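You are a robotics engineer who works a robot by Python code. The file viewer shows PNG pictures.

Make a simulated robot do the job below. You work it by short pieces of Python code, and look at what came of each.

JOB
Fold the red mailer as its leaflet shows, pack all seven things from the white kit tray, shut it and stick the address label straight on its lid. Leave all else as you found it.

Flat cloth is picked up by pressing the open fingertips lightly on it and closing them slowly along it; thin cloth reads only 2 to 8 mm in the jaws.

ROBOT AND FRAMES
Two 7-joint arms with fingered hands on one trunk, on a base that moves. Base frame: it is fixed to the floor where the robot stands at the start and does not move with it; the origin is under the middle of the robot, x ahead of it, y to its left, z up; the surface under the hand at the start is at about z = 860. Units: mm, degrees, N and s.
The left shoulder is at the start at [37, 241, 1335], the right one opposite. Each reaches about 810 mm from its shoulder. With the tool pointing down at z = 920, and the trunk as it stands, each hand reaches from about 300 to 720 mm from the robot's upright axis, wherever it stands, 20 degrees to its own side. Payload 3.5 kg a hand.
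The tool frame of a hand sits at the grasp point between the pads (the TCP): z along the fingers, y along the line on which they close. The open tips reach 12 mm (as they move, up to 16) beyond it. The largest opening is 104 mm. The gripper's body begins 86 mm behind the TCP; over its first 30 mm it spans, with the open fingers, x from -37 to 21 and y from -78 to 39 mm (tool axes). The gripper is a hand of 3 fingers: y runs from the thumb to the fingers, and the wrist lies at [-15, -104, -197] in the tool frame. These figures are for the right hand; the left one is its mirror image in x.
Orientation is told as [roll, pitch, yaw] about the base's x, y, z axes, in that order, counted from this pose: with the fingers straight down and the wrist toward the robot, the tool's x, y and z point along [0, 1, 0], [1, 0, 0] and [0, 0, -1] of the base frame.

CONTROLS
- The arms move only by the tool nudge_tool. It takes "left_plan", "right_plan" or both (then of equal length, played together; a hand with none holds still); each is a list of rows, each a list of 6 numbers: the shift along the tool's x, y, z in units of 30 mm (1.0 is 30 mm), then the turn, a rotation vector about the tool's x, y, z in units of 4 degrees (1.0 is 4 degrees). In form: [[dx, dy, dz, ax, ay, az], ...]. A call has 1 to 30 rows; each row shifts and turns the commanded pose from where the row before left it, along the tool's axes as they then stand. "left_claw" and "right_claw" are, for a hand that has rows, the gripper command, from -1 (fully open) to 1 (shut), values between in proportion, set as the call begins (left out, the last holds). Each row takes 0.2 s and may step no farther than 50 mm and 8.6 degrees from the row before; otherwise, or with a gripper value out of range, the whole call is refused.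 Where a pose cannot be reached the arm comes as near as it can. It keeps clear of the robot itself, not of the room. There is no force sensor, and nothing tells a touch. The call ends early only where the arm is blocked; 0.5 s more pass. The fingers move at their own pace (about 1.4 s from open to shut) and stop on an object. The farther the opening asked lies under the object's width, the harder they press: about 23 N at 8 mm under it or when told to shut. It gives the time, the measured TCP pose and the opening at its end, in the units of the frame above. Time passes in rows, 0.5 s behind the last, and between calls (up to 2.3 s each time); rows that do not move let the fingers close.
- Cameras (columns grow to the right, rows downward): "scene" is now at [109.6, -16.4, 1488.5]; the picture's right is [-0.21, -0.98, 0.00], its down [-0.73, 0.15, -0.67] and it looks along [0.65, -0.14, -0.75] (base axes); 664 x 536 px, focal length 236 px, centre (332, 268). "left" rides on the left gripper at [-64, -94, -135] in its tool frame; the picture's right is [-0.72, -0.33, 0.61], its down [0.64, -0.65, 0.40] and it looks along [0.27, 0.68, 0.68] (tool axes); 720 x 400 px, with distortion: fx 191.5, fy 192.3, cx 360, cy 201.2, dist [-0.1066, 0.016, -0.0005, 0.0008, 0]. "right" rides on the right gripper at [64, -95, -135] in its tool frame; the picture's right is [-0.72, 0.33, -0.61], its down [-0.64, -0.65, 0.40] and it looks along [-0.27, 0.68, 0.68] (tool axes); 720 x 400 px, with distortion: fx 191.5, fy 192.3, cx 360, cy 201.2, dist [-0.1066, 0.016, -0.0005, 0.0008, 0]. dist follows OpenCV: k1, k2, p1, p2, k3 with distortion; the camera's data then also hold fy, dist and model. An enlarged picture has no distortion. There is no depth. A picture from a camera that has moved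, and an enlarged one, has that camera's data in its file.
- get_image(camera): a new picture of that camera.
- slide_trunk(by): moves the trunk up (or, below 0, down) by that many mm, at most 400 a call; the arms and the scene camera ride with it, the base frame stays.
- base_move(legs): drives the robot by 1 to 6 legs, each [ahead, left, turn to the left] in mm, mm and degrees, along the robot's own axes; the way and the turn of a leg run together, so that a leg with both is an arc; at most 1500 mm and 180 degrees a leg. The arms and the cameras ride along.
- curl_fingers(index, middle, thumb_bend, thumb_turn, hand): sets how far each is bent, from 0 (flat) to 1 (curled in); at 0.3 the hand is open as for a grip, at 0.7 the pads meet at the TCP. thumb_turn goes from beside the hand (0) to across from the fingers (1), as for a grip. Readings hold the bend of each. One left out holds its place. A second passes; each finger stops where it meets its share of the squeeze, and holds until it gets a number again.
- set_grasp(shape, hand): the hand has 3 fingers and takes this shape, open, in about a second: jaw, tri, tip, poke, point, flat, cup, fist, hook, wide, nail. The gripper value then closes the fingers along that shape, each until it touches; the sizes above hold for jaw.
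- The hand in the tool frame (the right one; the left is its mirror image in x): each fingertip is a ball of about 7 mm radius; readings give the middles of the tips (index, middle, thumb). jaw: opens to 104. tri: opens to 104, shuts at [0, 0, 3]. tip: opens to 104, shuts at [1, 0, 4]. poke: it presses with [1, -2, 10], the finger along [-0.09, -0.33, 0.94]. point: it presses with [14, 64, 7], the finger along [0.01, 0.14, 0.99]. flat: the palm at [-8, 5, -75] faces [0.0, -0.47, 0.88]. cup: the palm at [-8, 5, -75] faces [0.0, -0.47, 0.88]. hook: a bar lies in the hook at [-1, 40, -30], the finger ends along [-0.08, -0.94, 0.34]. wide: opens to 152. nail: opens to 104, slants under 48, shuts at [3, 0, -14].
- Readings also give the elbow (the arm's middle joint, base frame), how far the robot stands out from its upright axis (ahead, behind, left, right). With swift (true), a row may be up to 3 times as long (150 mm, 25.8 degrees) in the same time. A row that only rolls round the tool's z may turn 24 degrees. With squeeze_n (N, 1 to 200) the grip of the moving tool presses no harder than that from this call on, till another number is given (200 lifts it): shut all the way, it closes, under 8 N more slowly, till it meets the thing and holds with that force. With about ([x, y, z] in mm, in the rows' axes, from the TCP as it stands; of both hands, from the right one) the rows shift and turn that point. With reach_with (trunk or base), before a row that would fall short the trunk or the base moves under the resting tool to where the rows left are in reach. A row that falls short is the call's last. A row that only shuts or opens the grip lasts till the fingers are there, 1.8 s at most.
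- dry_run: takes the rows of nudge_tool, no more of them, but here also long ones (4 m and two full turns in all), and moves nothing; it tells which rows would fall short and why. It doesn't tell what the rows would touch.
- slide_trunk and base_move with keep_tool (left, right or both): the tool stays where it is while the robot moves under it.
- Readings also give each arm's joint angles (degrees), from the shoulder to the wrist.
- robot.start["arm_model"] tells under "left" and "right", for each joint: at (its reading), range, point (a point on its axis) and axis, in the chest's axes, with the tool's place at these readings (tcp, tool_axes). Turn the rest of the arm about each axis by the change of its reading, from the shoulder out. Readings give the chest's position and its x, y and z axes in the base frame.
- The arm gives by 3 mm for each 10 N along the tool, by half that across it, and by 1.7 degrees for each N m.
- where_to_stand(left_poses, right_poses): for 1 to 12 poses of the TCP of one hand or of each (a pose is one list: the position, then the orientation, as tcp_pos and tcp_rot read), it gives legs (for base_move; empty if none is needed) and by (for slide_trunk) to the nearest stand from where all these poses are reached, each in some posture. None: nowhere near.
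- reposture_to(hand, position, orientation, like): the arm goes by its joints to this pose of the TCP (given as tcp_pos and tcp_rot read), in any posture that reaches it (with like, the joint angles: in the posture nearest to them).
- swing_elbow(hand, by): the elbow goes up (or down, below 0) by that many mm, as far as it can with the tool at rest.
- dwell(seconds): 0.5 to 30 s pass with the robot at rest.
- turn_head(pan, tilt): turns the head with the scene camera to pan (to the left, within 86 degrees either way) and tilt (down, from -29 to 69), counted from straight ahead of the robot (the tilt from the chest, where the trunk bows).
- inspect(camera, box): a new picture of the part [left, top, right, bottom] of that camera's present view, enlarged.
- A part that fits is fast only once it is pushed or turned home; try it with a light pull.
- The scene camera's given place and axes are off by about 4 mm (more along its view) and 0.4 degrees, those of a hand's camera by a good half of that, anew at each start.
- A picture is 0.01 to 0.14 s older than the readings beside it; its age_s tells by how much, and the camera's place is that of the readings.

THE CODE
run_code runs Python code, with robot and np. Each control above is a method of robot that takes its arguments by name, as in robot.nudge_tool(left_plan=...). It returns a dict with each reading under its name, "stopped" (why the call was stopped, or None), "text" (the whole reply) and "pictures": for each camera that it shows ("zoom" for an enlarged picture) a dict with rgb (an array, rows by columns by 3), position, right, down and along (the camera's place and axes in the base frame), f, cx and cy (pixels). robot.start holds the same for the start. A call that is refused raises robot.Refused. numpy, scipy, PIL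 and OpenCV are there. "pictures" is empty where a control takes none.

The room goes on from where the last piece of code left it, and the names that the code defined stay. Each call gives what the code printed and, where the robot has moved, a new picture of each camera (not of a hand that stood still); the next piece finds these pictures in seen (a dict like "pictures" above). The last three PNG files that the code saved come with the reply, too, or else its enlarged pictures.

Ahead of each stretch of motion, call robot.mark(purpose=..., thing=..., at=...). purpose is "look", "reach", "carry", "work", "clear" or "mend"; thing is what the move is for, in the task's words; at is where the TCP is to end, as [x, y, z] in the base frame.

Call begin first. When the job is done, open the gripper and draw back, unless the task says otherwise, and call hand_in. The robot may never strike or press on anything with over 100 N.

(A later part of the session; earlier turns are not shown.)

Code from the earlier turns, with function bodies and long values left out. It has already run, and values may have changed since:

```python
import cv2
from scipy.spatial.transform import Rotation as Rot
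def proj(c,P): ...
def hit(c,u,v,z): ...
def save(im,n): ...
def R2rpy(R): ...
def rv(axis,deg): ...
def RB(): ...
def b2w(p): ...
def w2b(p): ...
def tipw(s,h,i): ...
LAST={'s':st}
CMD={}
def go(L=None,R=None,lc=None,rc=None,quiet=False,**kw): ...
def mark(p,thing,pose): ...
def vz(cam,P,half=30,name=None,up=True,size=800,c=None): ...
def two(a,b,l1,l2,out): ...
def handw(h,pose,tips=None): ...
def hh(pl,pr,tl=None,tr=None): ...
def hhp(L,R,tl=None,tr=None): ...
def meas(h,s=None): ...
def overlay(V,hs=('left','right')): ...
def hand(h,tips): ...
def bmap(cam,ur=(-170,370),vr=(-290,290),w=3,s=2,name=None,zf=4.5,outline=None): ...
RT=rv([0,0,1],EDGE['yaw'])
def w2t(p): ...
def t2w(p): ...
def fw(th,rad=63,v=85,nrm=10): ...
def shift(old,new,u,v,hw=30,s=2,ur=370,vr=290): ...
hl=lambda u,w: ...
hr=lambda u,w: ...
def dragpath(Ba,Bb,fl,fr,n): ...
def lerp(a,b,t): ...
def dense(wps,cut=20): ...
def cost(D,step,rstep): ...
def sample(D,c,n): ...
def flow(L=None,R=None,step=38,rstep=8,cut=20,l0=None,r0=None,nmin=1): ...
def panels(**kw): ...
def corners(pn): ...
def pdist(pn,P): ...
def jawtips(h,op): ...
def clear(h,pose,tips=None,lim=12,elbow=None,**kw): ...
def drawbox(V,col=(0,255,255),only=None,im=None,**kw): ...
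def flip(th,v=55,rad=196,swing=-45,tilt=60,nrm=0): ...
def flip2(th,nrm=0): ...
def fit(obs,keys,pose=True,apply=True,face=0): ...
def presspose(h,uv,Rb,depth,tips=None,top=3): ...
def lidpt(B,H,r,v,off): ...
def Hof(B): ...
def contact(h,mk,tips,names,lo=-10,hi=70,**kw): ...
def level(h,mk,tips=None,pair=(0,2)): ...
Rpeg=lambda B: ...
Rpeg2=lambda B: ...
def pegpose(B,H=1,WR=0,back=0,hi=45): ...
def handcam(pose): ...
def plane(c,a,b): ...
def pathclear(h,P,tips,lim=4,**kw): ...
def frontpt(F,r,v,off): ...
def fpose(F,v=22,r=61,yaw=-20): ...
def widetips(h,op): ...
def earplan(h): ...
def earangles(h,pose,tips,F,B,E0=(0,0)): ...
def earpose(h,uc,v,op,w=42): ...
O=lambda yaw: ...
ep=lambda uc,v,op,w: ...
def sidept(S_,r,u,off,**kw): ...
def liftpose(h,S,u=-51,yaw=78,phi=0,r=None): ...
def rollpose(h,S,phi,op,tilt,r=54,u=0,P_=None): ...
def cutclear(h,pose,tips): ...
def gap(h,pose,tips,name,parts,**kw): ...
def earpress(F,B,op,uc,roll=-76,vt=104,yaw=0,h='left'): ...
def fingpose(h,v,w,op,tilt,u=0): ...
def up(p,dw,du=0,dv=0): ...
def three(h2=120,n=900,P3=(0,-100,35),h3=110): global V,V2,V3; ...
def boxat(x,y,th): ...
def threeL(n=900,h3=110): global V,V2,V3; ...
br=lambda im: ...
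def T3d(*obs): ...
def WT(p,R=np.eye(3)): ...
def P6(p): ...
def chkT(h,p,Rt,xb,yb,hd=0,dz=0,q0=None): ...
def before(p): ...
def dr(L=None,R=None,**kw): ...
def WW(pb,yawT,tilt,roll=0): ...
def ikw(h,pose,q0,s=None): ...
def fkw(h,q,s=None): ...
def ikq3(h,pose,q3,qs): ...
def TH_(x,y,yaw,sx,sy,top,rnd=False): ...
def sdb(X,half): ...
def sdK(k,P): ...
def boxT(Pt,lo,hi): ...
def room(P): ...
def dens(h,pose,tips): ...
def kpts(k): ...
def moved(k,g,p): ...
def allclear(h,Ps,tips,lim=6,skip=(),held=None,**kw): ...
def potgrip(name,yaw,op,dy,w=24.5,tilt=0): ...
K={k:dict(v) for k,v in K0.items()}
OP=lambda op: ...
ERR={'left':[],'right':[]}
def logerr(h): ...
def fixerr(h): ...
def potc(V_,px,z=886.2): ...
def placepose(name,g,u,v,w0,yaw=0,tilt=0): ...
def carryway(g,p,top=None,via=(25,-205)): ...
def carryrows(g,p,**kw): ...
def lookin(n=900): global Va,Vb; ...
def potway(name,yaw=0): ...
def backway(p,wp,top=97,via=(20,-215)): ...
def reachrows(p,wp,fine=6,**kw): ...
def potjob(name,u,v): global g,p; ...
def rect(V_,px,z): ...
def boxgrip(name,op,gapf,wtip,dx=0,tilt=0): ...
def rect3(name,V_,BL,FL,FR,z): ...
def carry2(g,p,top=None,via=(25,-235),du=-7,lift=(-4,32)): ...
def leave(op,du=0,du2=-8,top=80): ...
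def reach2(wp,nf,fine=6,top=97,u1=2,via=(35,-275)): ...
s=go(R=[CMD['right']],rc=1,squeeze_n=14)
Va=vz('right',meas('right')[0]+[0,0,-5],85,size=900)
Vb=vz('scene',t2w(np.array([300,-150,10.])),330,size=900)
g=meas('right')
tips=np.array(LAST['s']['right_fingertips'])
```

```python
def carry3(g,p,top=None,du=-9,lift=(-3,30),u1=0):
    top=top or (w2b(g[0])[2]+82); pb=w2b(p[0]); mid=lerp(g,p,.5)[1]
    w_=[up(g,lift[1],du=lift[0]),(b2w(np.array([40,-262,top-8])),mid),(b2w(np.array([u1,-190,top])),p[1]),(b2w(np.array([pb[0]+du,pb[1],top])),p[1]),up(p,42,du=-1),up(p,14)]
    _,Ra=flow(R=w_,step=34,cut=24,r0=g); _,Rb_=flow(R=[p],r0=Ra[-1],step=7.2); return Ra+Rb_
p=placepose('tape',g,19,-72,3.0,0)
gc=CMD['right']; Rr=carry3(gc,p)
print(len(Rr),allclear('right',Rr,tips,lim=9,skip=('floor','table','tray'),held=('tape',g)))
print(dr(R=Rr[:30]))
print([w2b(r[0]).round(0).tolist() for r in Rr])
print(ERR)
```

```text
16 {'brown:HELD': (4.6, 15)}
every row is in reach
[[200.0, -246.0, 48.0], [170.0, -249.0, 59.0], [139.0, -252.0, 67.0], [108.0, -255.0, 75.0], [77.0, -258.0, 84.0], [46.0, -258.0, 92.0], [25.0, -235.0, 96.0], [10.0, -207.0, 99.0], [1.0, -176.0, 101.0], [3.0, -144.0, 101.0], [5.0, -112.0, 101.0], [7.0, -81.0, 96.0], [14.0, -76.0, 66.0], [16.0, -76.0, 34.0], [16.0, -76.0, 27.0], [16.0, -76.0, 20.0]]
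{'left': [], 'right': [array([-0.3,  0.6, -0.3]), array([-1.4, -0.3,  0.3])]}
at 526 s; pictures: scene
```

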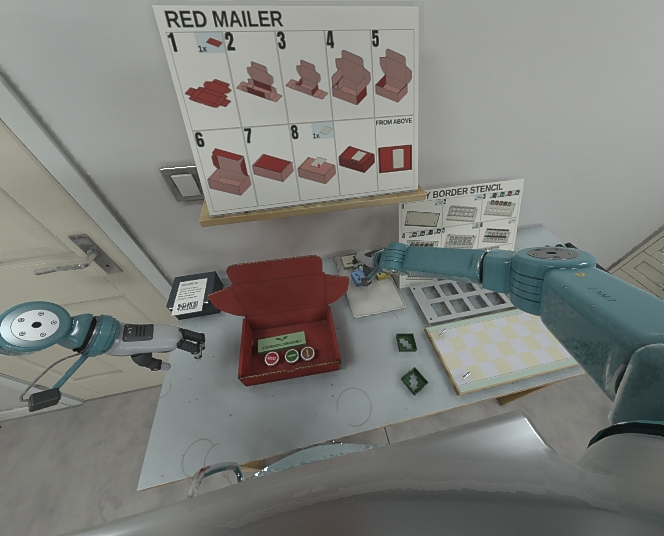

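```python
mark('carry','low tack tape into the mailer',p)
s=go(R=Rr); logerr('right'); lookin()
```

```text
t 529.3 stopped None
L B [-36.5 216.4 130.8] rpy [ -0.   -0.3 -75.1] err [ 0.6 -1.5 -0.7] [-0.3 -0.1 -0.1] w 44.7 wide [0.53, 0.53, 0.53, 1.0] q [ 114   62 -148  115  -54   22  117]
   tips [[-6.1, 29.5, 3.5], [11.1, 28.6, 3.6], [0.2, -29.9, 3.9]] B [[-34.7, 186.3, 127.5], [-18.4, 191.6, 127.3], [-44.0, 245.3, 126.7]]
R B [ 14.7 -75.9  21.8] rpy [-0.  -4.3  2.3] err [-1.   0.3  1.9] [ 0.  -0.3 -0.1] w 42.5 wide [0.54, 0.53, 0.53, 1.0] q [ 49  24 -94 105   3 -81  93]
   tips [[5.4, 28.3, 3.4], [-10.5, 29.2, 4.0], [-0.6, -30.2, 2.7]] B [[42.9, -69.4, 20.5], [44.5, -85.2, 20.0], [-15.2, -77.7, 16.8]]
at 529 s; pictures: scene, right, a.png
```

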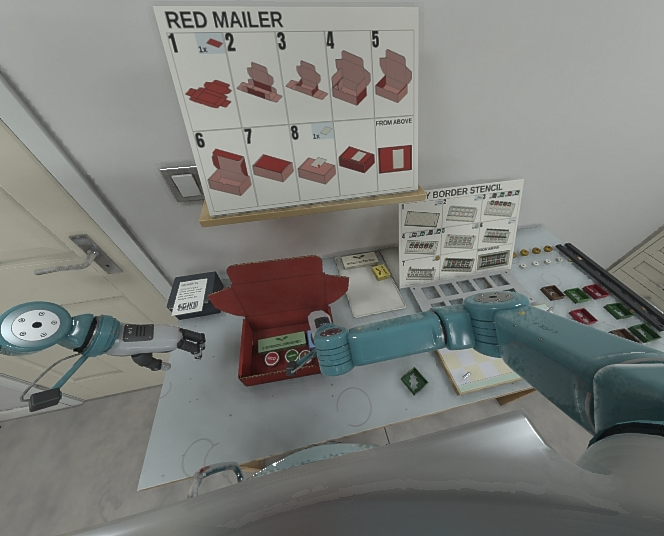

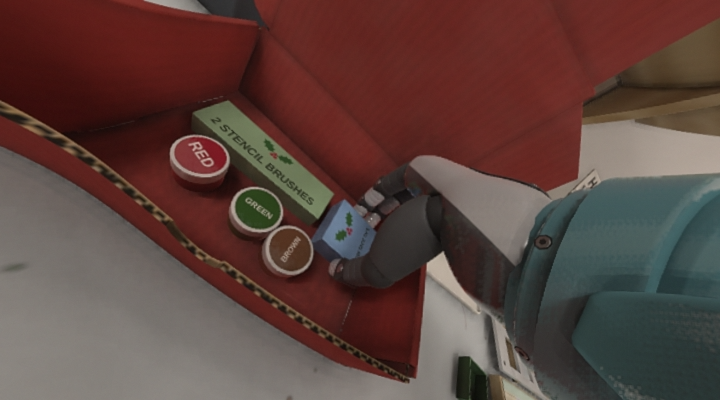

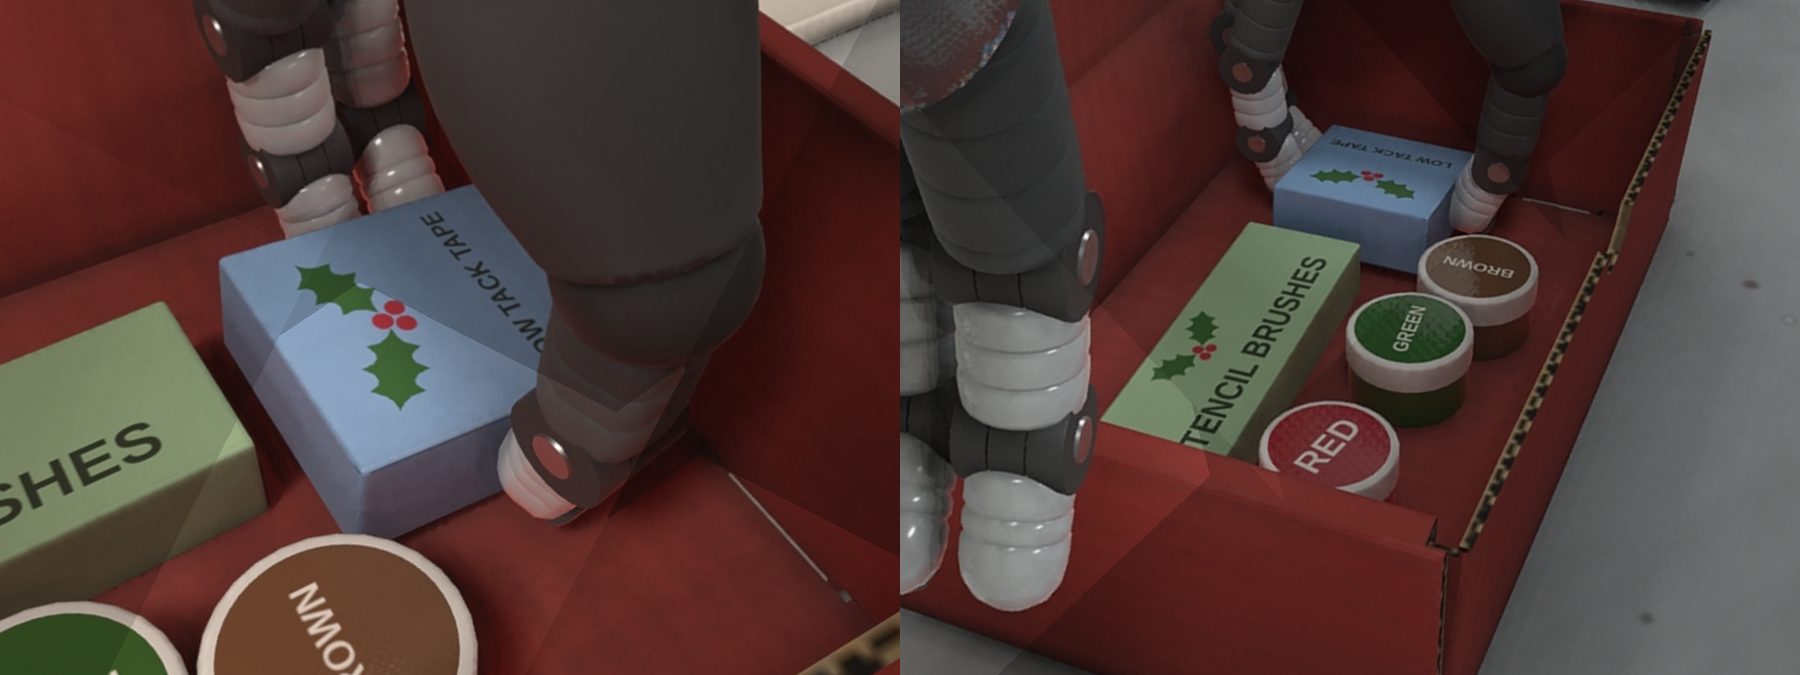

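```python
K['tape']=moved(K['tape'],g,meas('right')); K['tape']['p'][2]=863
print(w2b(K['tape']['p']))
Vs=vz('scene',t2w(np.array([450,-320,15.])),110,size=1200)
im=Vs['rgb'].copy()
def drawK(im,V,name,col=(0,255,255)):
    k=K[name]; sx,sy,sz=k['s']; C=np.array([[a*sx/2,b*sy/2,sz] for a,b in ((1,1),(1,-1),(-1,-1),(-1,1))])@k['R'].T+k['p']
    cv2.polylines(im,[np.round(proj(V,C)*8).astype(np.int32)],True,col,1,cv2.LINE_AA,3)
for n in ('daubers','stencils'): drawK(im,Vs,n)
save(im,'a.png')
```

```text
[ 18.1 -71.7   3. ]
at 529 s; pictures: a.png
```

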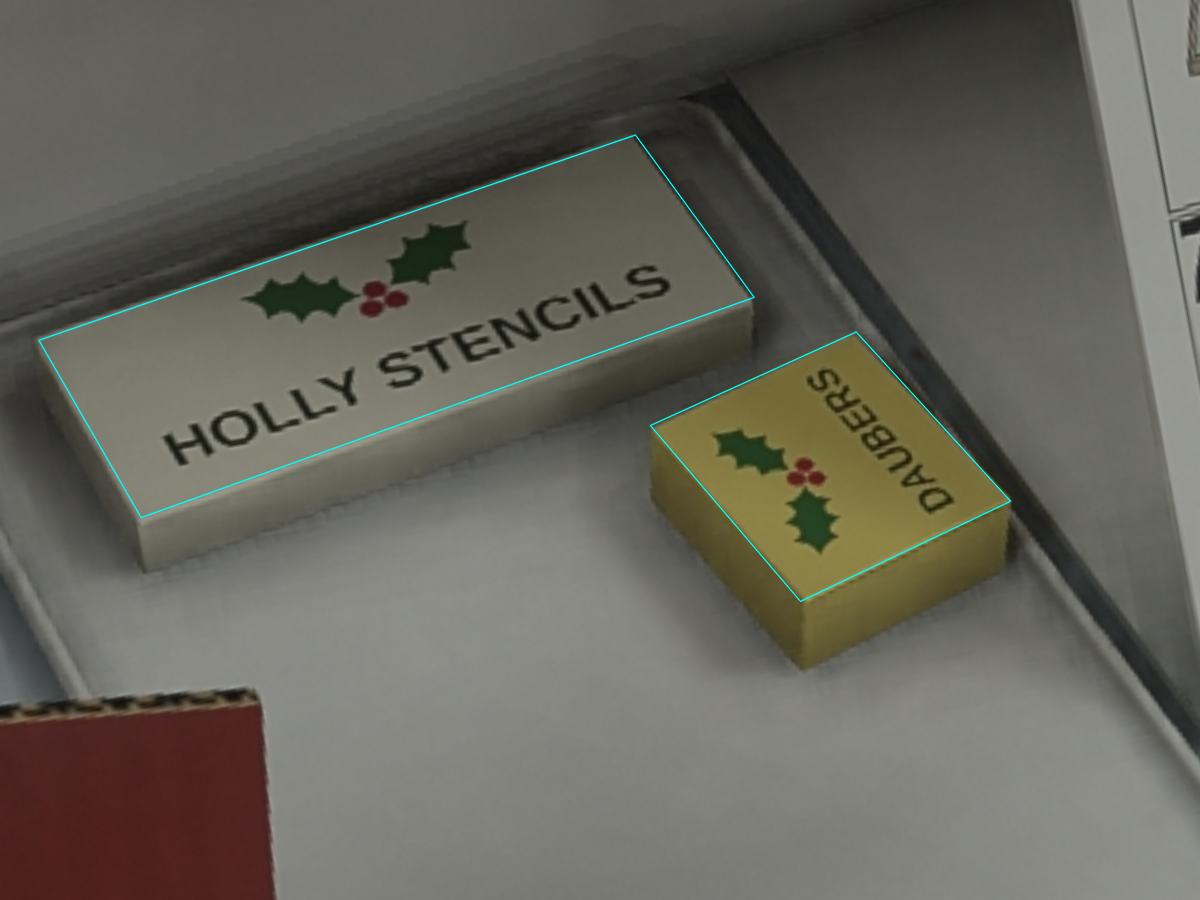

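```python
for dx in (0,3,6):
  for tilt in (0,4,8):
    gd=boxgrip('daubers',62,6,18,dx,tilt)
    print(dx,tilt,w2t(gd[0]).round(1),allclear('right',[up(gd,d,du=-d/10) for d in (0,8,16,30)],widetips('right',62),lim=12,skip=('floor','table')))
```

```text
0 0 [ 421.3 -351.1   22.5] {'tray:middletip': (8.0, 0), 'leaflet2:palm': (6.5, 0), 'daubers:thumbtip': (5.6, 0), 'stencils:middletip': (-0.7, 0), 'daubers:middletip': (5.3, 1)}
0 4 [ 421.1 -351.1   19.8] {'tray:thumbtip': (2.6, 0), 'leaflet2:palm': (6.9, 0), 'daubers:thumbtip': (5.5, 0), 'stencils:middletip': (-0.4, 0), 'daubers:middletip': (5.3, 1)}
0 8 [ 421.1 -351.1   17.1] {'tray:thumbtip': (-2.8, 0), 'leaflet2:palm': (7.0, 0), 'daubers:thumbtip': (5.0, 0), 'stencils:middletip': (-0.1, 0), 'daubers:middletip': (5.4, 1)}
3 0 [ 421.  -348.1   22.5] {'tray:middletip': (8.0, 0), 'leaflet2:palm': (9.5, 0), 'daubers:thumbtip': (5.6, 0), 'stencils:middletip': (-0.4, 0), 'daubers:middletip': (5.3, 1)}
3 4 [ 420.8 -348.1   19.8] {'tray:thumbtip': (2.6, 0), 'leaflet2:palm': (9.8, 0), 'daubers:thumbtip': (5.5, 0), 'stencils:middletip': (-0.1, 0), 'daubers:middletip': (5.3, 1)}
3 8 [ 420.8 -348.1   17.1] {'tray:thumbtip': (-2.8, 0), 'leaflet2:palm': (10.0, 0), 'daubers:thumbtip': (5.0, 0), 'stencils:middletip': (0.2, 0), 'daubers:middletip': (5.4, 1)}
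6 0 [ 420.7 -345.1   22.5] {'tray:middletip': (8.0, 0), 'daubers:thumbtip': (5.6, 0), 'stencils:middletip': (-0.1, 0), 'daubers:middletip': (5.3, 1)}
6 4 [ 420.5 -345.1   19.8] {'tray:thumbtip': (2.6, 0), 'daubers:thumbtip': (5.5, 0), 'stencils:middletip': (0.1, 0), 'daubers:middletip': (5.3, 1)}
6 8 [ 420.5 -345.1   17.1] {'tray:thumbtip': (-2.8, 0), 'daubers:thumbtip': (5.0, 0), 'stencils:middletip': (0.4, 0), 'daubers:middletip': (5.4, 1)}
at 529 s; pictures: none, as the robot has not moved
```

```python
for gapf,wt in ((3.5,18),(3.5,19),(3,19),(4,19)):
    gd=boxgrip('daubers',60,gapf,wt,3,3.5)
    print(gapf,wt,w2t(gd[0]).round(1),allclear('right',[up(gd,d,du=-0) for d in (0,4,8,16,30)],widetips('right',60),lim=12,skip=('floor','table')))
gd=boxgrip('daubers',60,3.5,19,3,3.5)
def reach3(p0,wp,nf,fine=6,top=99,u1=0,via=(40,-275)):
    pb=w2b(p0[0]); mid=lerp(p0,wp[0],.6)[1]
    w_=[up(p0,24),(b2w(np.array([pb[0]-8,pb[1]-2,top-8])),p0[1]),(b2w(np.array([u1+4,-120,top])),p0[1]),(b2w(np.array([u1,-185,top])),p0[1]),(b2w(np.array([via[0],via[1],top-8])),mid)]+wp[:len(wp)-nf]
    _,Ra=flow(R=w_,step=38,cut=26,r0=p0)
    if nf: _,Rb_=flow(R=wp[-nf:],r0=Ra[-1],step=fine,cut=3); Ra=Ra+Rb_
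    return Ra
a=up(CMD['right'],1.5)
Rr=[a]+reach3(a,[up(gd,42,du=-30),up(gd,17)],0)
print(len(Rr),allclear('right',Rr,widetips('right',60),lim=9,skip=('floor','table','tray')))
print(dr(R=Rr+[gd])); print([w2b(r[0]).round(0).tolist() for r in Rr])
```

```text
3.5 18 [ 419.3 -348.2   20.2] {'tray:thumbtip': (3.4, 0), 'leaflet2:palm': (10.0, 0), 'daubers:indextip': (3.5, 1), 'stencils:middletip': (1.8, 0), 'daubers:middletip': (3.7, 2)}
3.5 19 [ 419.3 -348.2   21.2] {'tray:thumbtip': (4.4, 0), 'leaflet2:palm': (10.2, 0), 'daubers:indextip': (3.5, 1), 'stencils:middletip': (2.4, 0), 'daubers:middletip': (3.9, 2), 'daubers:thumbtip': (7.8, 3)}
3 19 [ 418.8 -348.3   21.2] {'tray:thumbtip': (4.4, 0), 'leaflet2:palm': (10.3, 0), 'daubers:indextip': (3.0, 1), 'stencils:middletip': (2.9, 0), 'daubers:middletip': (3.4, 2)}
4 19 [ 419.8 -348.2   21.2] {'tray:thumbtip': (4.4, 0), 'leaflet2:palm': (10.1, 0), 'daubers:indextip': (4.0, 1), 'stencils:middletip': (2.0, 0), 'daubers:middletip': (4.3, 2), 'daubers:thumbtip': (7.4, 3)}
14 {'tape:indextip': (3.1, 0), 'back:middle': (4.0, 0), 'lid:middle': (8.1, 1), 'daubers:thumbtip': (8.3, 13)}
every row is in reach
[[16.0, -76.0, 21.0], [14.0, -77.0, 56.0], [8.0, -85.0, 89.0], [4.0, -119.0, 98.0], [2.0, -154.0, 99.0], [4.0, -189.0, 98.0], [16.0, -221.0, 96.0], [31.0, -253.0, 93.0], [55.0, -278.0, 88.0], [88.0, -287.0, 82.0], [122.0, -296.0, 75.0], [155.0, -305.0, 69.0], [188.0, -312.0, 59.0], [216.0, -312.0, 38.0]]
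at 529 s; pictures: scene
```

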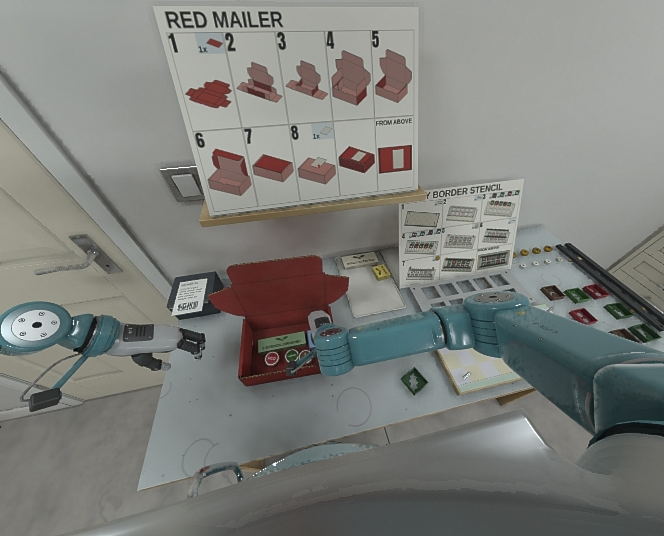

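```python
gd=boxgrip('daubers',60,3.2,19,3,3.5)
a=CMD['right']; Rr=[a]+reach3(a,[up(gd,42,du=-30),up(gd,16)],0)
mark('clear','low tack tape set down in the mailer',Rr[2]); s=go(R=Rr[:3],rc=OP(60),quiet=True)
mark('reach','daubers in the kit tray',gd); s=go(R=Rr[3:]); ERR['right'].clear(); logerr('right')
Va=vz('right',meas('right')[0]+[0,0,-15],75,size=900); im=Va['rgb'].copy()
for n in ('daubers','stencils'): drawK(im,Va,n)
Vb=vz('left',b2w(np.array([-10,10,25.])),120,size=900); save(np.hstack([im,Vb['rgb']]),'a.png')
```

```text
t 533.9 stopped None
L B [-36.5 216.  130.9] rpy [  0.   -0.2 -75.1] err [ 0.6 -1.8 -0.6] [-0.2 -0.1 -0.1] w 44.7 wide [0.53, 0.53, 0.53, 1.0] q [ 114   62 -148  115  -54   22  117]
   tips [[-6.1, 29.5, 3.5], [11.1, 28.6, 3.6], [0.2, -29.9, 3.9]] B [[-34.8, 186.0, 127.5], [-18.4, 191.3, 127.4], [-44.0, 245.0, 126.9]]
R B [ 213.4 -314.5   39.2] rpy [ 0.2 -3.3  8. ] err [-2.4 -2.   2. ] [ 0.2  0.2 -0.1] w 59.4 wide [0.47, 0.47, 0.47, 1.0] q [ 66  43 -96  71  43 -29  52]
   tips [[5.9, 36.9, 4.4], [-10.6, 36.7, 4.2], [-0.2, -38.3, 2.9]] B [[249.3, -303.5, 37.0], [251.4, -319.9, 37.1], [175.7, -320.0, 34.1]]
at 534 s; pictures: scene, right, a.png
```

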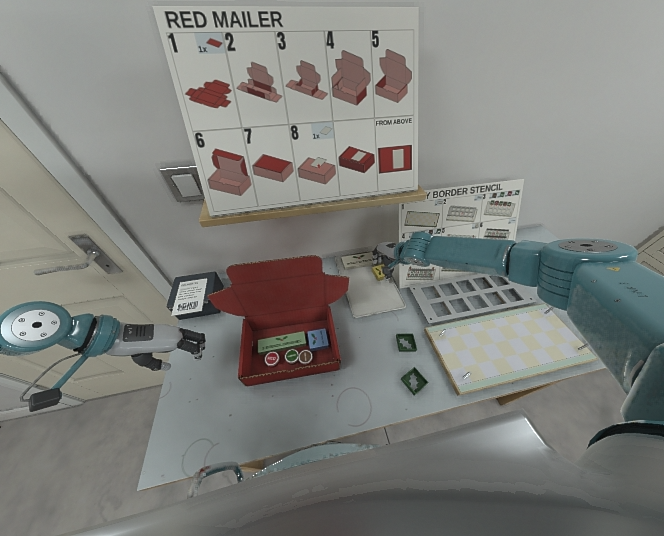

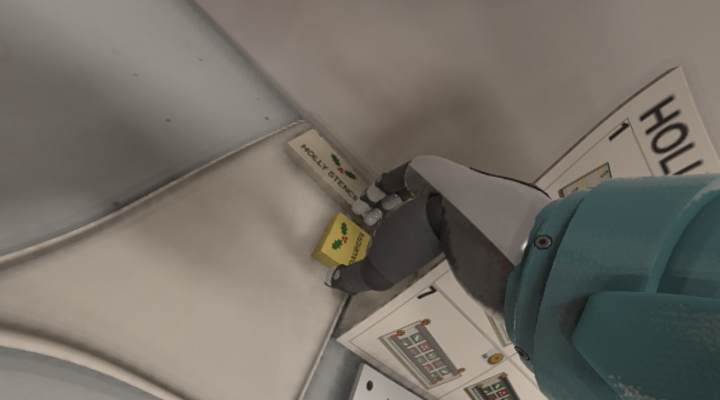

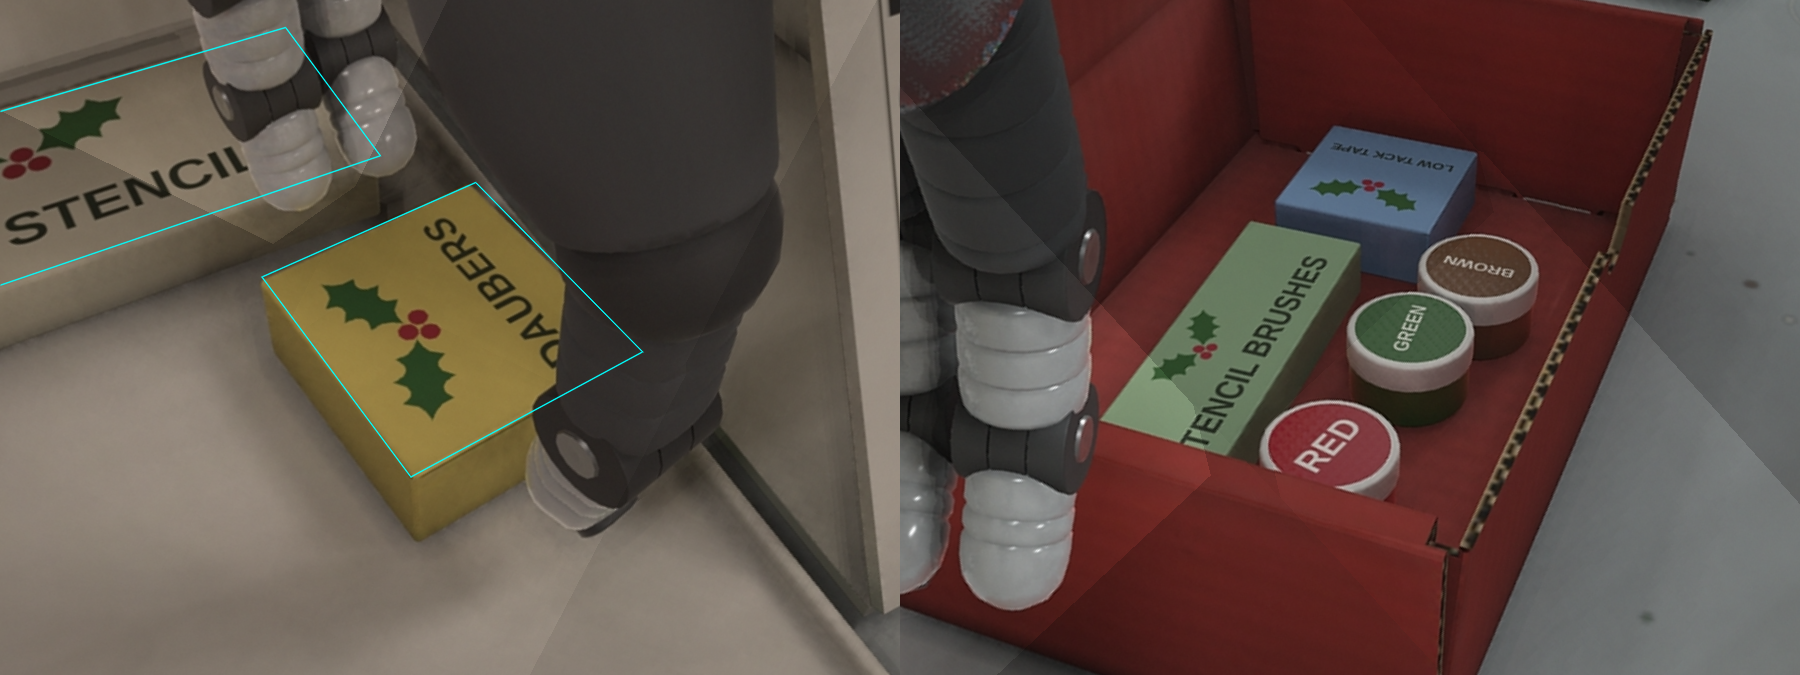

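```python
print(fixerr('right'))
tp=np.array(LAST['s']['right_fingertips'])
gd=boxgrip('daubers',60,3.7,18.5,3,3.5)
print(allclear('right',[up(gd,d) for d in (0,4,8,16)],tp,lim=12,skip=('floor','table')))
_,Rr=flow(R=[up(gd,11),gd],step=6.5,cut=3)
s=go(R=Rr); logerr('right')
print(allclear('right',[meas('right')],np.array(s['right_fingertips']),lim=12,skip=('floor','table')))
Va=vz('right',meas('right')[0]+[0,0,-5],75,size=900); im=Va['rgb'].copy()
for n in ('daubers','stencils'): drawK(im,Va,n)
save(im,'a.png')
```

```text
[-2.6 -1.6  2. ]
{'tray:thumbtip': (4.4, 0), 'leaflet2:palm': (10.0, 0), 'daubers:middletip': (2.9, 1), 'stencils:middletip': (2.6, 0)}
t 534.9 stopped None
L B [-36.3 216.3 130.7] rpy [ -0.   -0.3 -75.1] err [ 0.7 -1.6 -0.8] [-0.3 -0.1 -0.1] w 44.7 wide [0.53, 0.53, 0.53, 1.0] q [ 114   62 -148  115  -54   22  117]
   tips [[-6.1, 29.5, 3.5], [11.1, 28.6, 3.6], [0.2, -29.9, 3.9]] B [[-34.6, 186.2, 127.4], [-18.2, 191.5, 127.2], [-43.9, 245.2, 126.6]]
R B [ 217.2 -311.4   18.8] rpy [ 0.2 -3.5  7.9] err [ 0.9  1.  -1.9] [ 0.2  0.  -0.2] w 59.4 wide [0.47, 0.47, 0.47, 1.0] q [ 64  40 -96  66  43 -26  52]
   tips [[5.9, 36.9, 4.4], [-10.6, 36.7, 4.2], [-0.2, -38.3, 2.9]] B [[253.1, -300.5, 16.7], [255.2, -316.8, 16.8], [179.5, -316.9, 13.6]]
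{'tray:thumbtip': (2.5, 0), 'leaflet2:palm': (10.1, 0), 'daubers:middletip': (3.9, 0), 'stencils:middletip': (0.6, 0)}
at 535 s; pictures: scene, right, a.png
```

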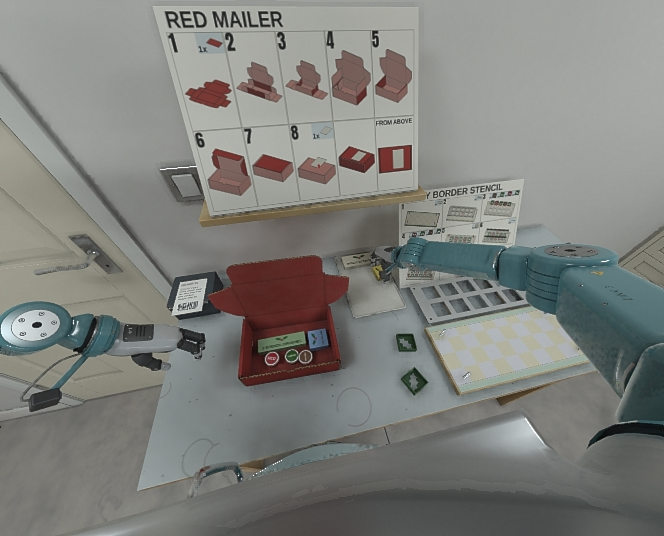

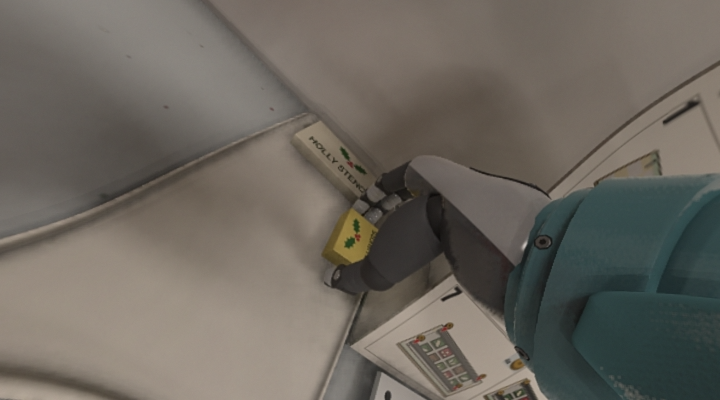

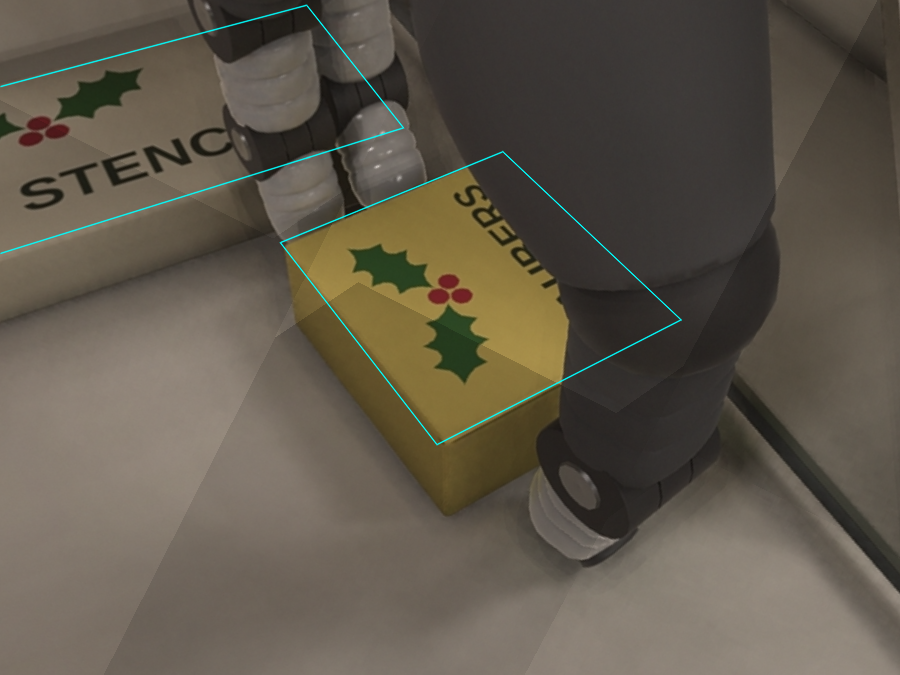

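```python
s=go(R=[CMD['right']],rc=1); logerr('right')
Va=vz('right',meas('right')[0]+[0,0,-5],75,size=900); im=Va['rgb'].copy()
for n in ('daubers',): drawK(im,Va,n)
Vb=vz('left',b2w(np.array([10,-60,25.])),70,size=900); im2=Vb['rgb'].copy()
for n in ('tape','brushes'): drawK(im2,Vb,n)
save(np.hstack([im,im2]),'a.png')
```

```text
t 536.2 stopped None
L B [-36.3 216.2 130.7] rpy [ -0.   -0.3 -75.1] err [ 0.8 -1.7 -0.8] [-0.3 -0.1 -0.1] w 44.7 wide [0.53, 0.53, 0.53, 1.0] q [ 114   62 -148  115  -54   22  117]
   tips [[-6.1, 29.5, 3.5], [11.1, 28.6, 3.6], [0.2, -29.9, 3.9]] B [[-34.6, 186.1, 127.4], [-18.2, 191.4, 127.2], [-43.8, 245.1, 126.6]]
R B [ 217.2 -311.7   18.9] rpy [ 0.2 -3.5  7.9] err [ 1.   0.7 -1.8] [ 0.2  0.  -0.2] w 44.7 wide [0.53, 0.53, 0.52, 1.0] q [ 64  40 -96  66  43 -26  52]
   tips [[5.3, 28.9, 4.6], [-11.0, 28.8, 3.8], [0.0, -31.4, 2.5]] B [[245.3, -302.5, 16.1], [247.4, -318.6, 16.8], [186.3, -316.0, 14.5]]
at 536 s; pictures: scene, right, a.png
```

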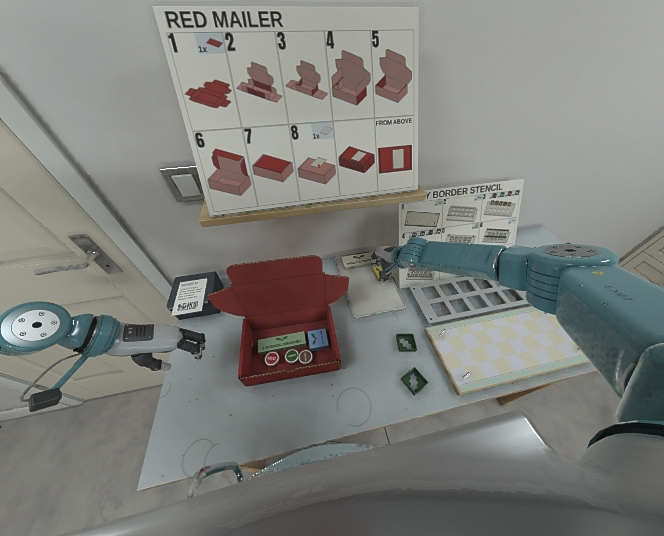

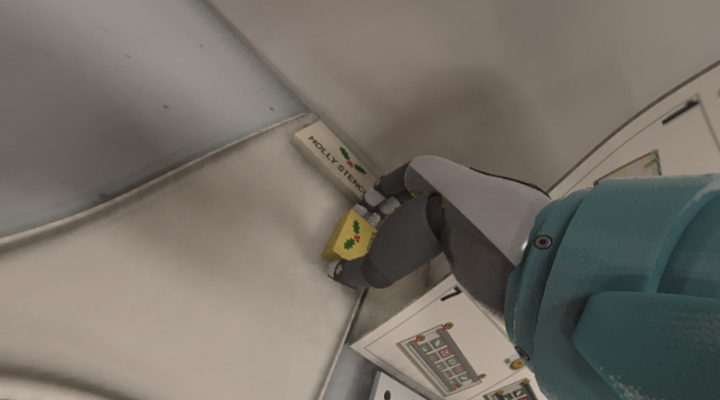

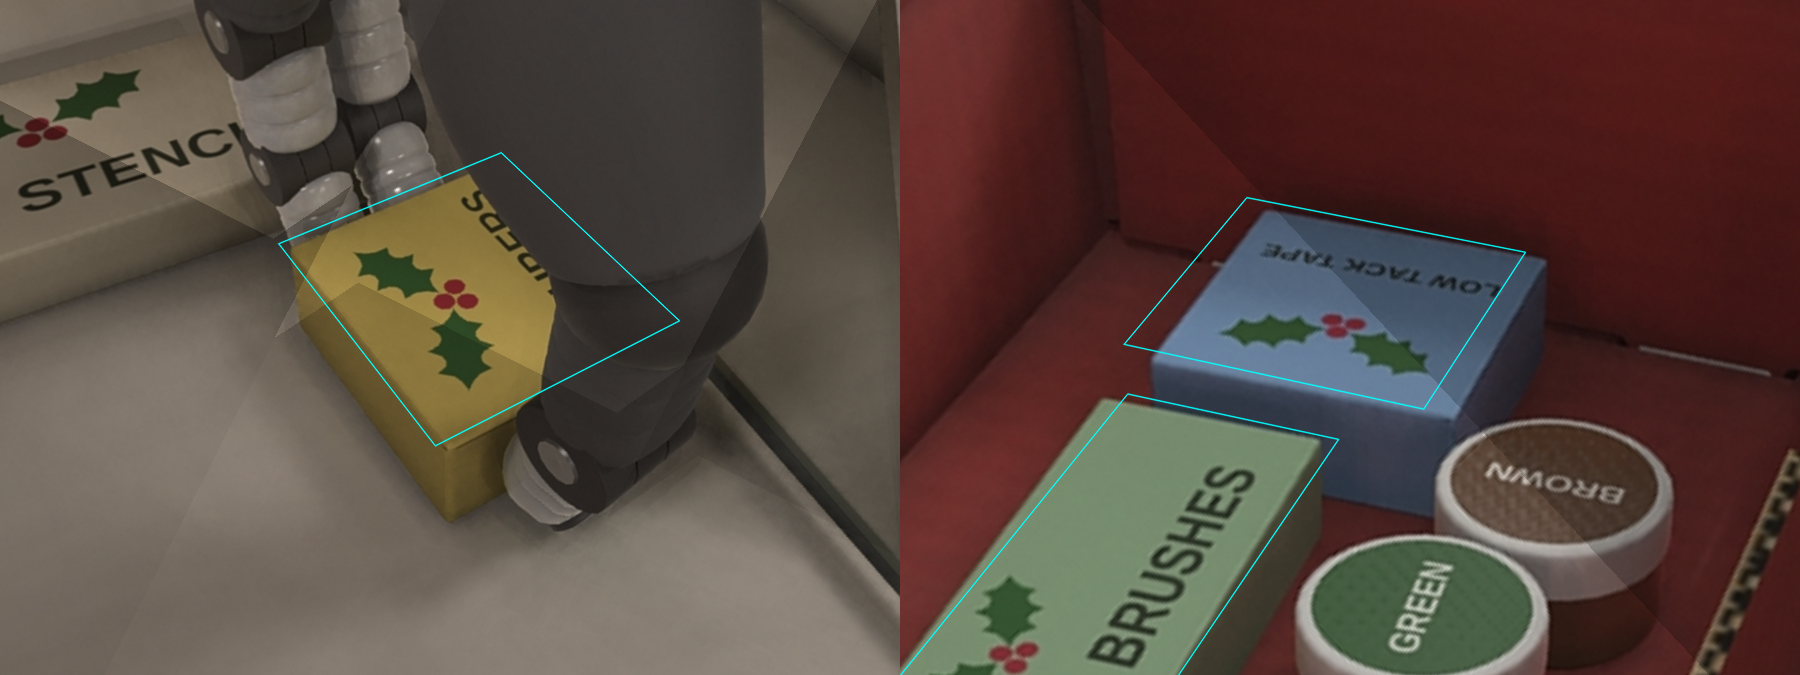

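```python
a,b=[w2t(hit(Va,*q,883.7)) for q in ((289,249),(444,449))]; print(a,b,np.linalg.norm(a-b),np.degrees(np.arctan2(*(a-b)[[1,0]])))
yw=np.degrees(np.arctan2(*(a-b)[[1,0]])); c=(a+b)/2+22.5*np.array([np.sin(np.radians(yw)),-np.cos(np.radians(yw)),0])
K['daubers']['p']=t2w(np.array([c[0],c[1],2.5])); K['daubers']['R']=RT@rv([0,0,1],yw)
T4=np.array([w2b(hit(Vb,q[0]-900,q[1],883.7)) for q in ((1151,355),(1268,209),(1547,261),(1455,417))]); print(T4.round(1),T4.mean(0))
K['tape']['p']=b2w(np.array([15,-71.,2.7]))
g=meas('right'); tips=np.array(LAST['s']['right_fingertips'])
p=placepose('daubers',g,14.5,-68,24.5,0)
Rr=carry3(CMD['right'],p,top=101)
print(len(Rr),allclear('right',Rr,tips,lim=9,skip=('floor','table','tray'),held=('daubers',g)))
print('  open  ',allclear('right',[up(p,d,du=-min(8,max(0,d-24)/7)) for d in (0,10,20,35,50,70)],widetips('right',60),lim=8,skip=('floor','table')))
print(dr(R=Rr[:30]))
print([w2b(r[0]).round(0).tolist() for r in Rr])
```

```text
[ 442.4 -328.4   23.7] [ 394.  -333.4   23.7] 48.630748038701526 5.835748621933061
[[ 37.7 -46.2  23.7]
 [ 38.  -94.8  23.7]
 [-11.  -95.2  23.7]
 [-11.9 -46.7  23.7]] [ 13.2 -70.7  23.7]
16 {'brown:HELD': (-0.2, 15), 'tape:HELD': (0.7, 15), 'brown:thumbtip': (3.1, 15), 'brushes:HELD': (8.6, 15), 'tape:thumbtip': (5.7, 15)}
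  open   {'brown:thumbtip': (0.9, 0), 'back:index': (5.6, 0), 'lid:index': (6.3, 2)}
every row is in reach
[[206.0, -310.0, 50.0], [176.0, -302.0, 60.0], [145.0, -293.0, 67.0], [114.0, -284.0, 75.0], [84.0, -275.0, 82.0], [53.0, -265.0, 90.0], [30.0, -243.0, 95.0], [14.0, -215.0, 98.0], [2.0, -184.0, 101.0], [2.0, -151.0, 101.0], [3.0, -118.0, 101.0], [5.0, -86.0, 101.0], [12.0, -62.0, 88.0], [15.0, -62.0, 55.0], [15.0, -62.0, 48.0], [15.0, -62.0, 41.0]]
at 536 s; pictures: scene
```

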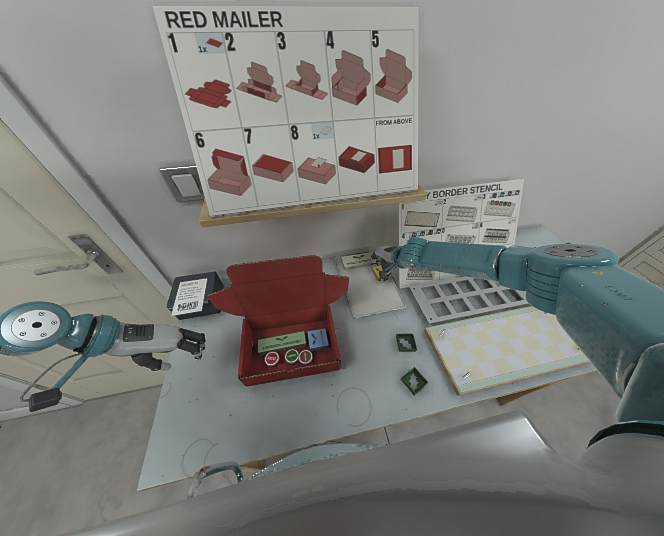

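```python
p=placepose('daubers',g,17,-72,23.7,0)
Rr=carry3(CMD['right'],p,top=101)
print(len(Rr),allclear('right',Rr,tips,lim=9,skip=('floor','table','tray'),held=('daubers',g)))
print('  open  ',allclear('right',[up(p,d,du=-min(8,max(0,d-10)/5)) for d in (0,10,20,35,50,70)],widetips('right',57),lim=8,skip=('floor','table')))
mark('carry','daubers into the mailer',p)
s=go(R=Rr); ERR['right'].clear(); logerr('right'); lookin()
```

```text
16 {'lid:middle': (7.8, 13), 'brown:HELD': (3.6, 15), 'tape:HELD': (-0.1, 15), 'brown:thumbtip': (5.9, 15), 'tape:thumbtip': (4.1, 15), 'back:middle': (9.0, 15)}
  open   {'brown:thumbtip': (3.7, 0), 'tape:thumbtip': (5.0, 0), 'back:index': (4.1, 0), 'lid:index': (5.4, 1)}
t 539.9 stopped None
L B [-36.4 216.3 130.8] rpy [ -0.   -0.3 -75.1] err [ 0.6 -1.6 -0.7] [-0.3 -0.1 -0.1] w 44.7 wide [0.53, 0.53, 0.53, 1.0] q [ 114   62 -148  115  -54   22  117]
   tips [[-6.1, 29.5, 3.5], [11.1, 28.6, 3.6], [0.2, -29.9, 3.9]] B [[-34.7, 186.2, 127.5], [-18.3, 191.5, 127.3], [-44.0, 245.2, 126.7]]
R B [ 19.5 -64.   39.2] rpy [ 0.2 -3.6 -0.2] err [ 1.9  2.3 -0.9] [-0.  -0.1 -0.1] w 42.9 wide [0.54, 0.53, 0.53, 1.0] q [ 50  21 -93 106   6 -85  94]
   tips [[5.7, 27.7, 3.5], [-11.4, 28.1, 3.6], [0.0, -31.4, 2.5]] B [[47.4, -58.4, 37.5], [47.7, -75.5, 37.3], [-11.7, -63.9, 34.7]]
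at 540 s; pictures: scene, right, a.png
```

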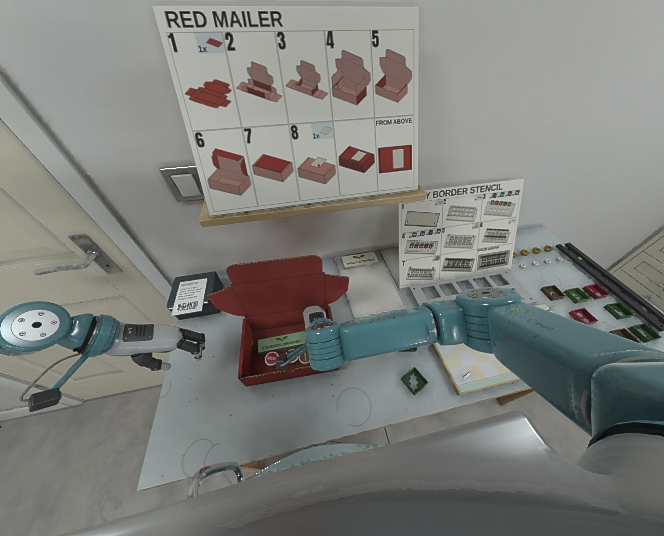

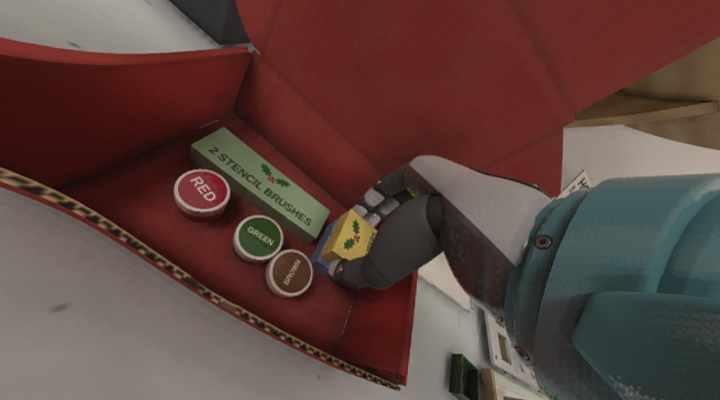

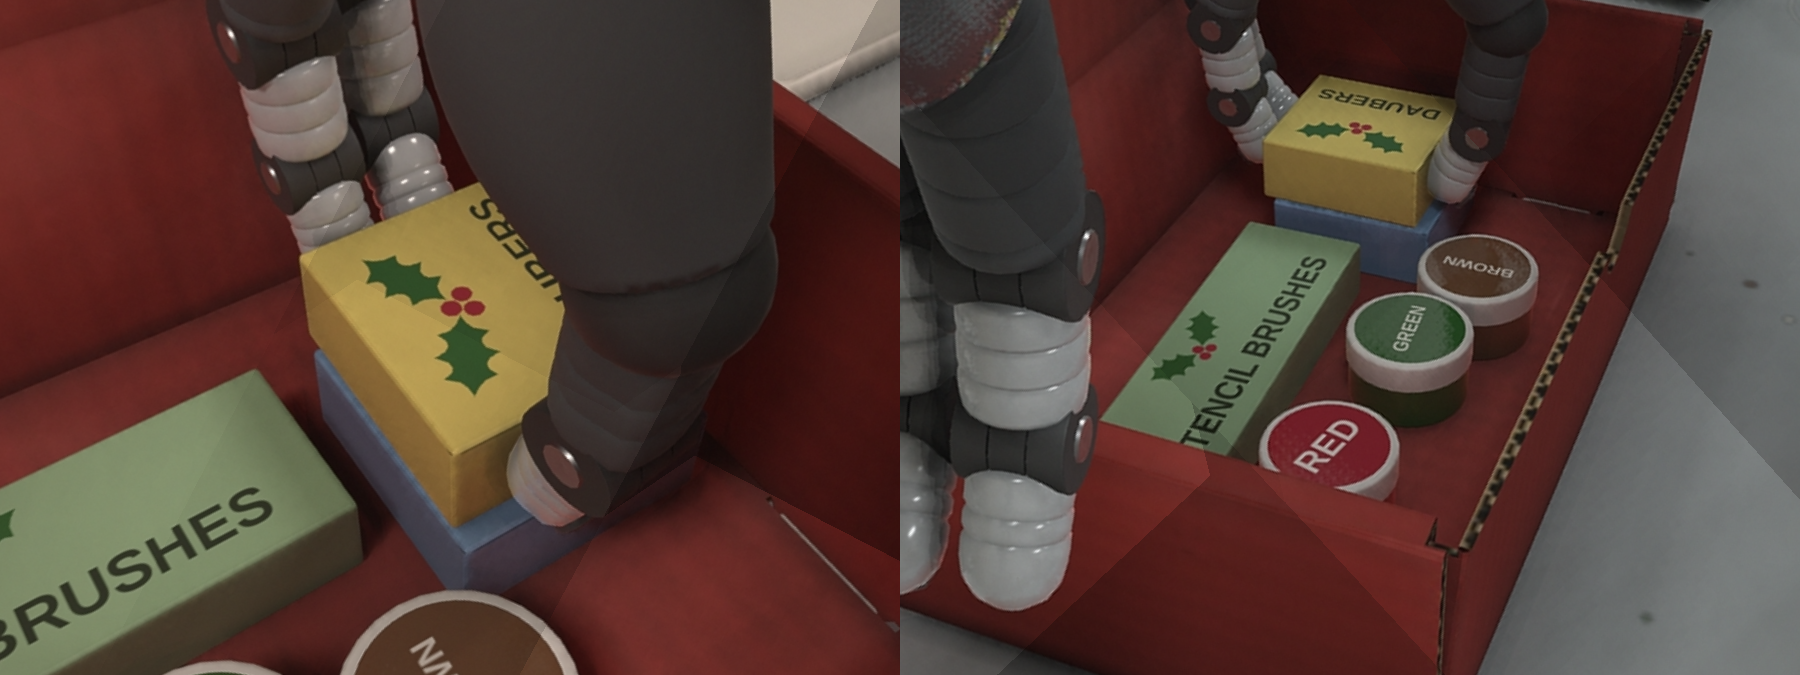

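```python
K['daubers']=moved(K['daubers'],g,meas('right')); K['daubers']['p'][2]=883.7; print(w2b(K['daubers']['p']))
for op in (58,62,66):
  for tilt in (0,2,4,6):
    gs=boxgrip('stencils',op,1.5,18.5,0,tilt)
    print(op,tilt,w2t(gs[0]).round(1),allclear('right',[gs],widetips('right',op),lim=8,skip=('floor','table')))
```

```text
[ 18.9 -69.7  23.7]
58 0 [ 490.3 -297.6   23. ] {'wall:index': (-0.7, 0), 'rim:middletip': (0.5, 0), 'stencils:middletip': (1.5, 0)}
58 2 [ 490.2 -297.6   21.8] {'wall:index': (-0.2, 0), 'tray:thumbtip': (5.9, 0), 'rim:middletip': (0.5, 0), 'stencils:indextip': (1.5, 0)}
58 4 [ 490.1 -297.6   20.5] {'wall:index': (0.3, 0), 'tray:thumbtip': (3.4, 0), 'rim:middletip': (0.5, 0), 'stencils:indextip': (1.5, 0)}
58 6 [ 490.1 -297.6   19.2] {'wall:index': (0.9, 0), 'tray:thumbtip': (0.8, 0), 'rim:middletip': (0.5, 0), 'stencils:indextip': (1.5, 0)}
62 0 [ 488.3 -297.7   23. ] {'wall:index': (-0.1, 0), 'rim:middletip': (0.5, 0), 'stencils:indextip': (1.5, 0)}
62 2 [ 488.2 -297.7   21.7] {'wall:index': (0.5, 0), 'tray:thumbtip': (5.8, 0), 'rim:middletip': (0.5, 0), 'stencils:indextip': (1.5, 0)}
62 4 [ 488.1 -297.7   20.3] {'wall:index': (1.0, 0), 'tray:thumbtip': (3.1, 0), 'rim:middletip': (0.5, 0), 'stencils:indextip': (1.5, 0)}
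62 6 [ 488.1 -297.7   18.9] {'wall:index': (1.5, 0), 'tray:thumbtip': (0.4, 0), 'rim:middletip': (0.5, 0), 'stencils:indextip': (1.5, 0)}
66 0 [ 486.3 -297.7   23. ] {'wall:index': (0.6, 0), 'rim:middletip': (0.5, 0), 'stencils:indextip': (1.5, 0)}
66 2 [ 486.2 -297.7   21.5] {'wall:index': (1.1, 0), 'tray:thumbtip': (5.6, 0), 'rim:middletip': (0.5, 0), 'stencils:indextip': (1.5, 0)}
66 4 [ 486.1 -297.7   20.1] {'wall:index': (1.7, 0), 'tray:thumbtip': (2.8, 0), 'rim:middletip': (0.5, 0), 'stencils:indextip': (1.5, 0)}
66 6 [ 486.1 -297.7   18.7] {'wall:index': (2.2, 0), 'tray:thumbtip': (-0.0, 0), 'rim:middletip': (0.5, 0), 'stencils:indextip': (1.5, 0)}
at 540 s; pictures: none, as the robot has not moved
```

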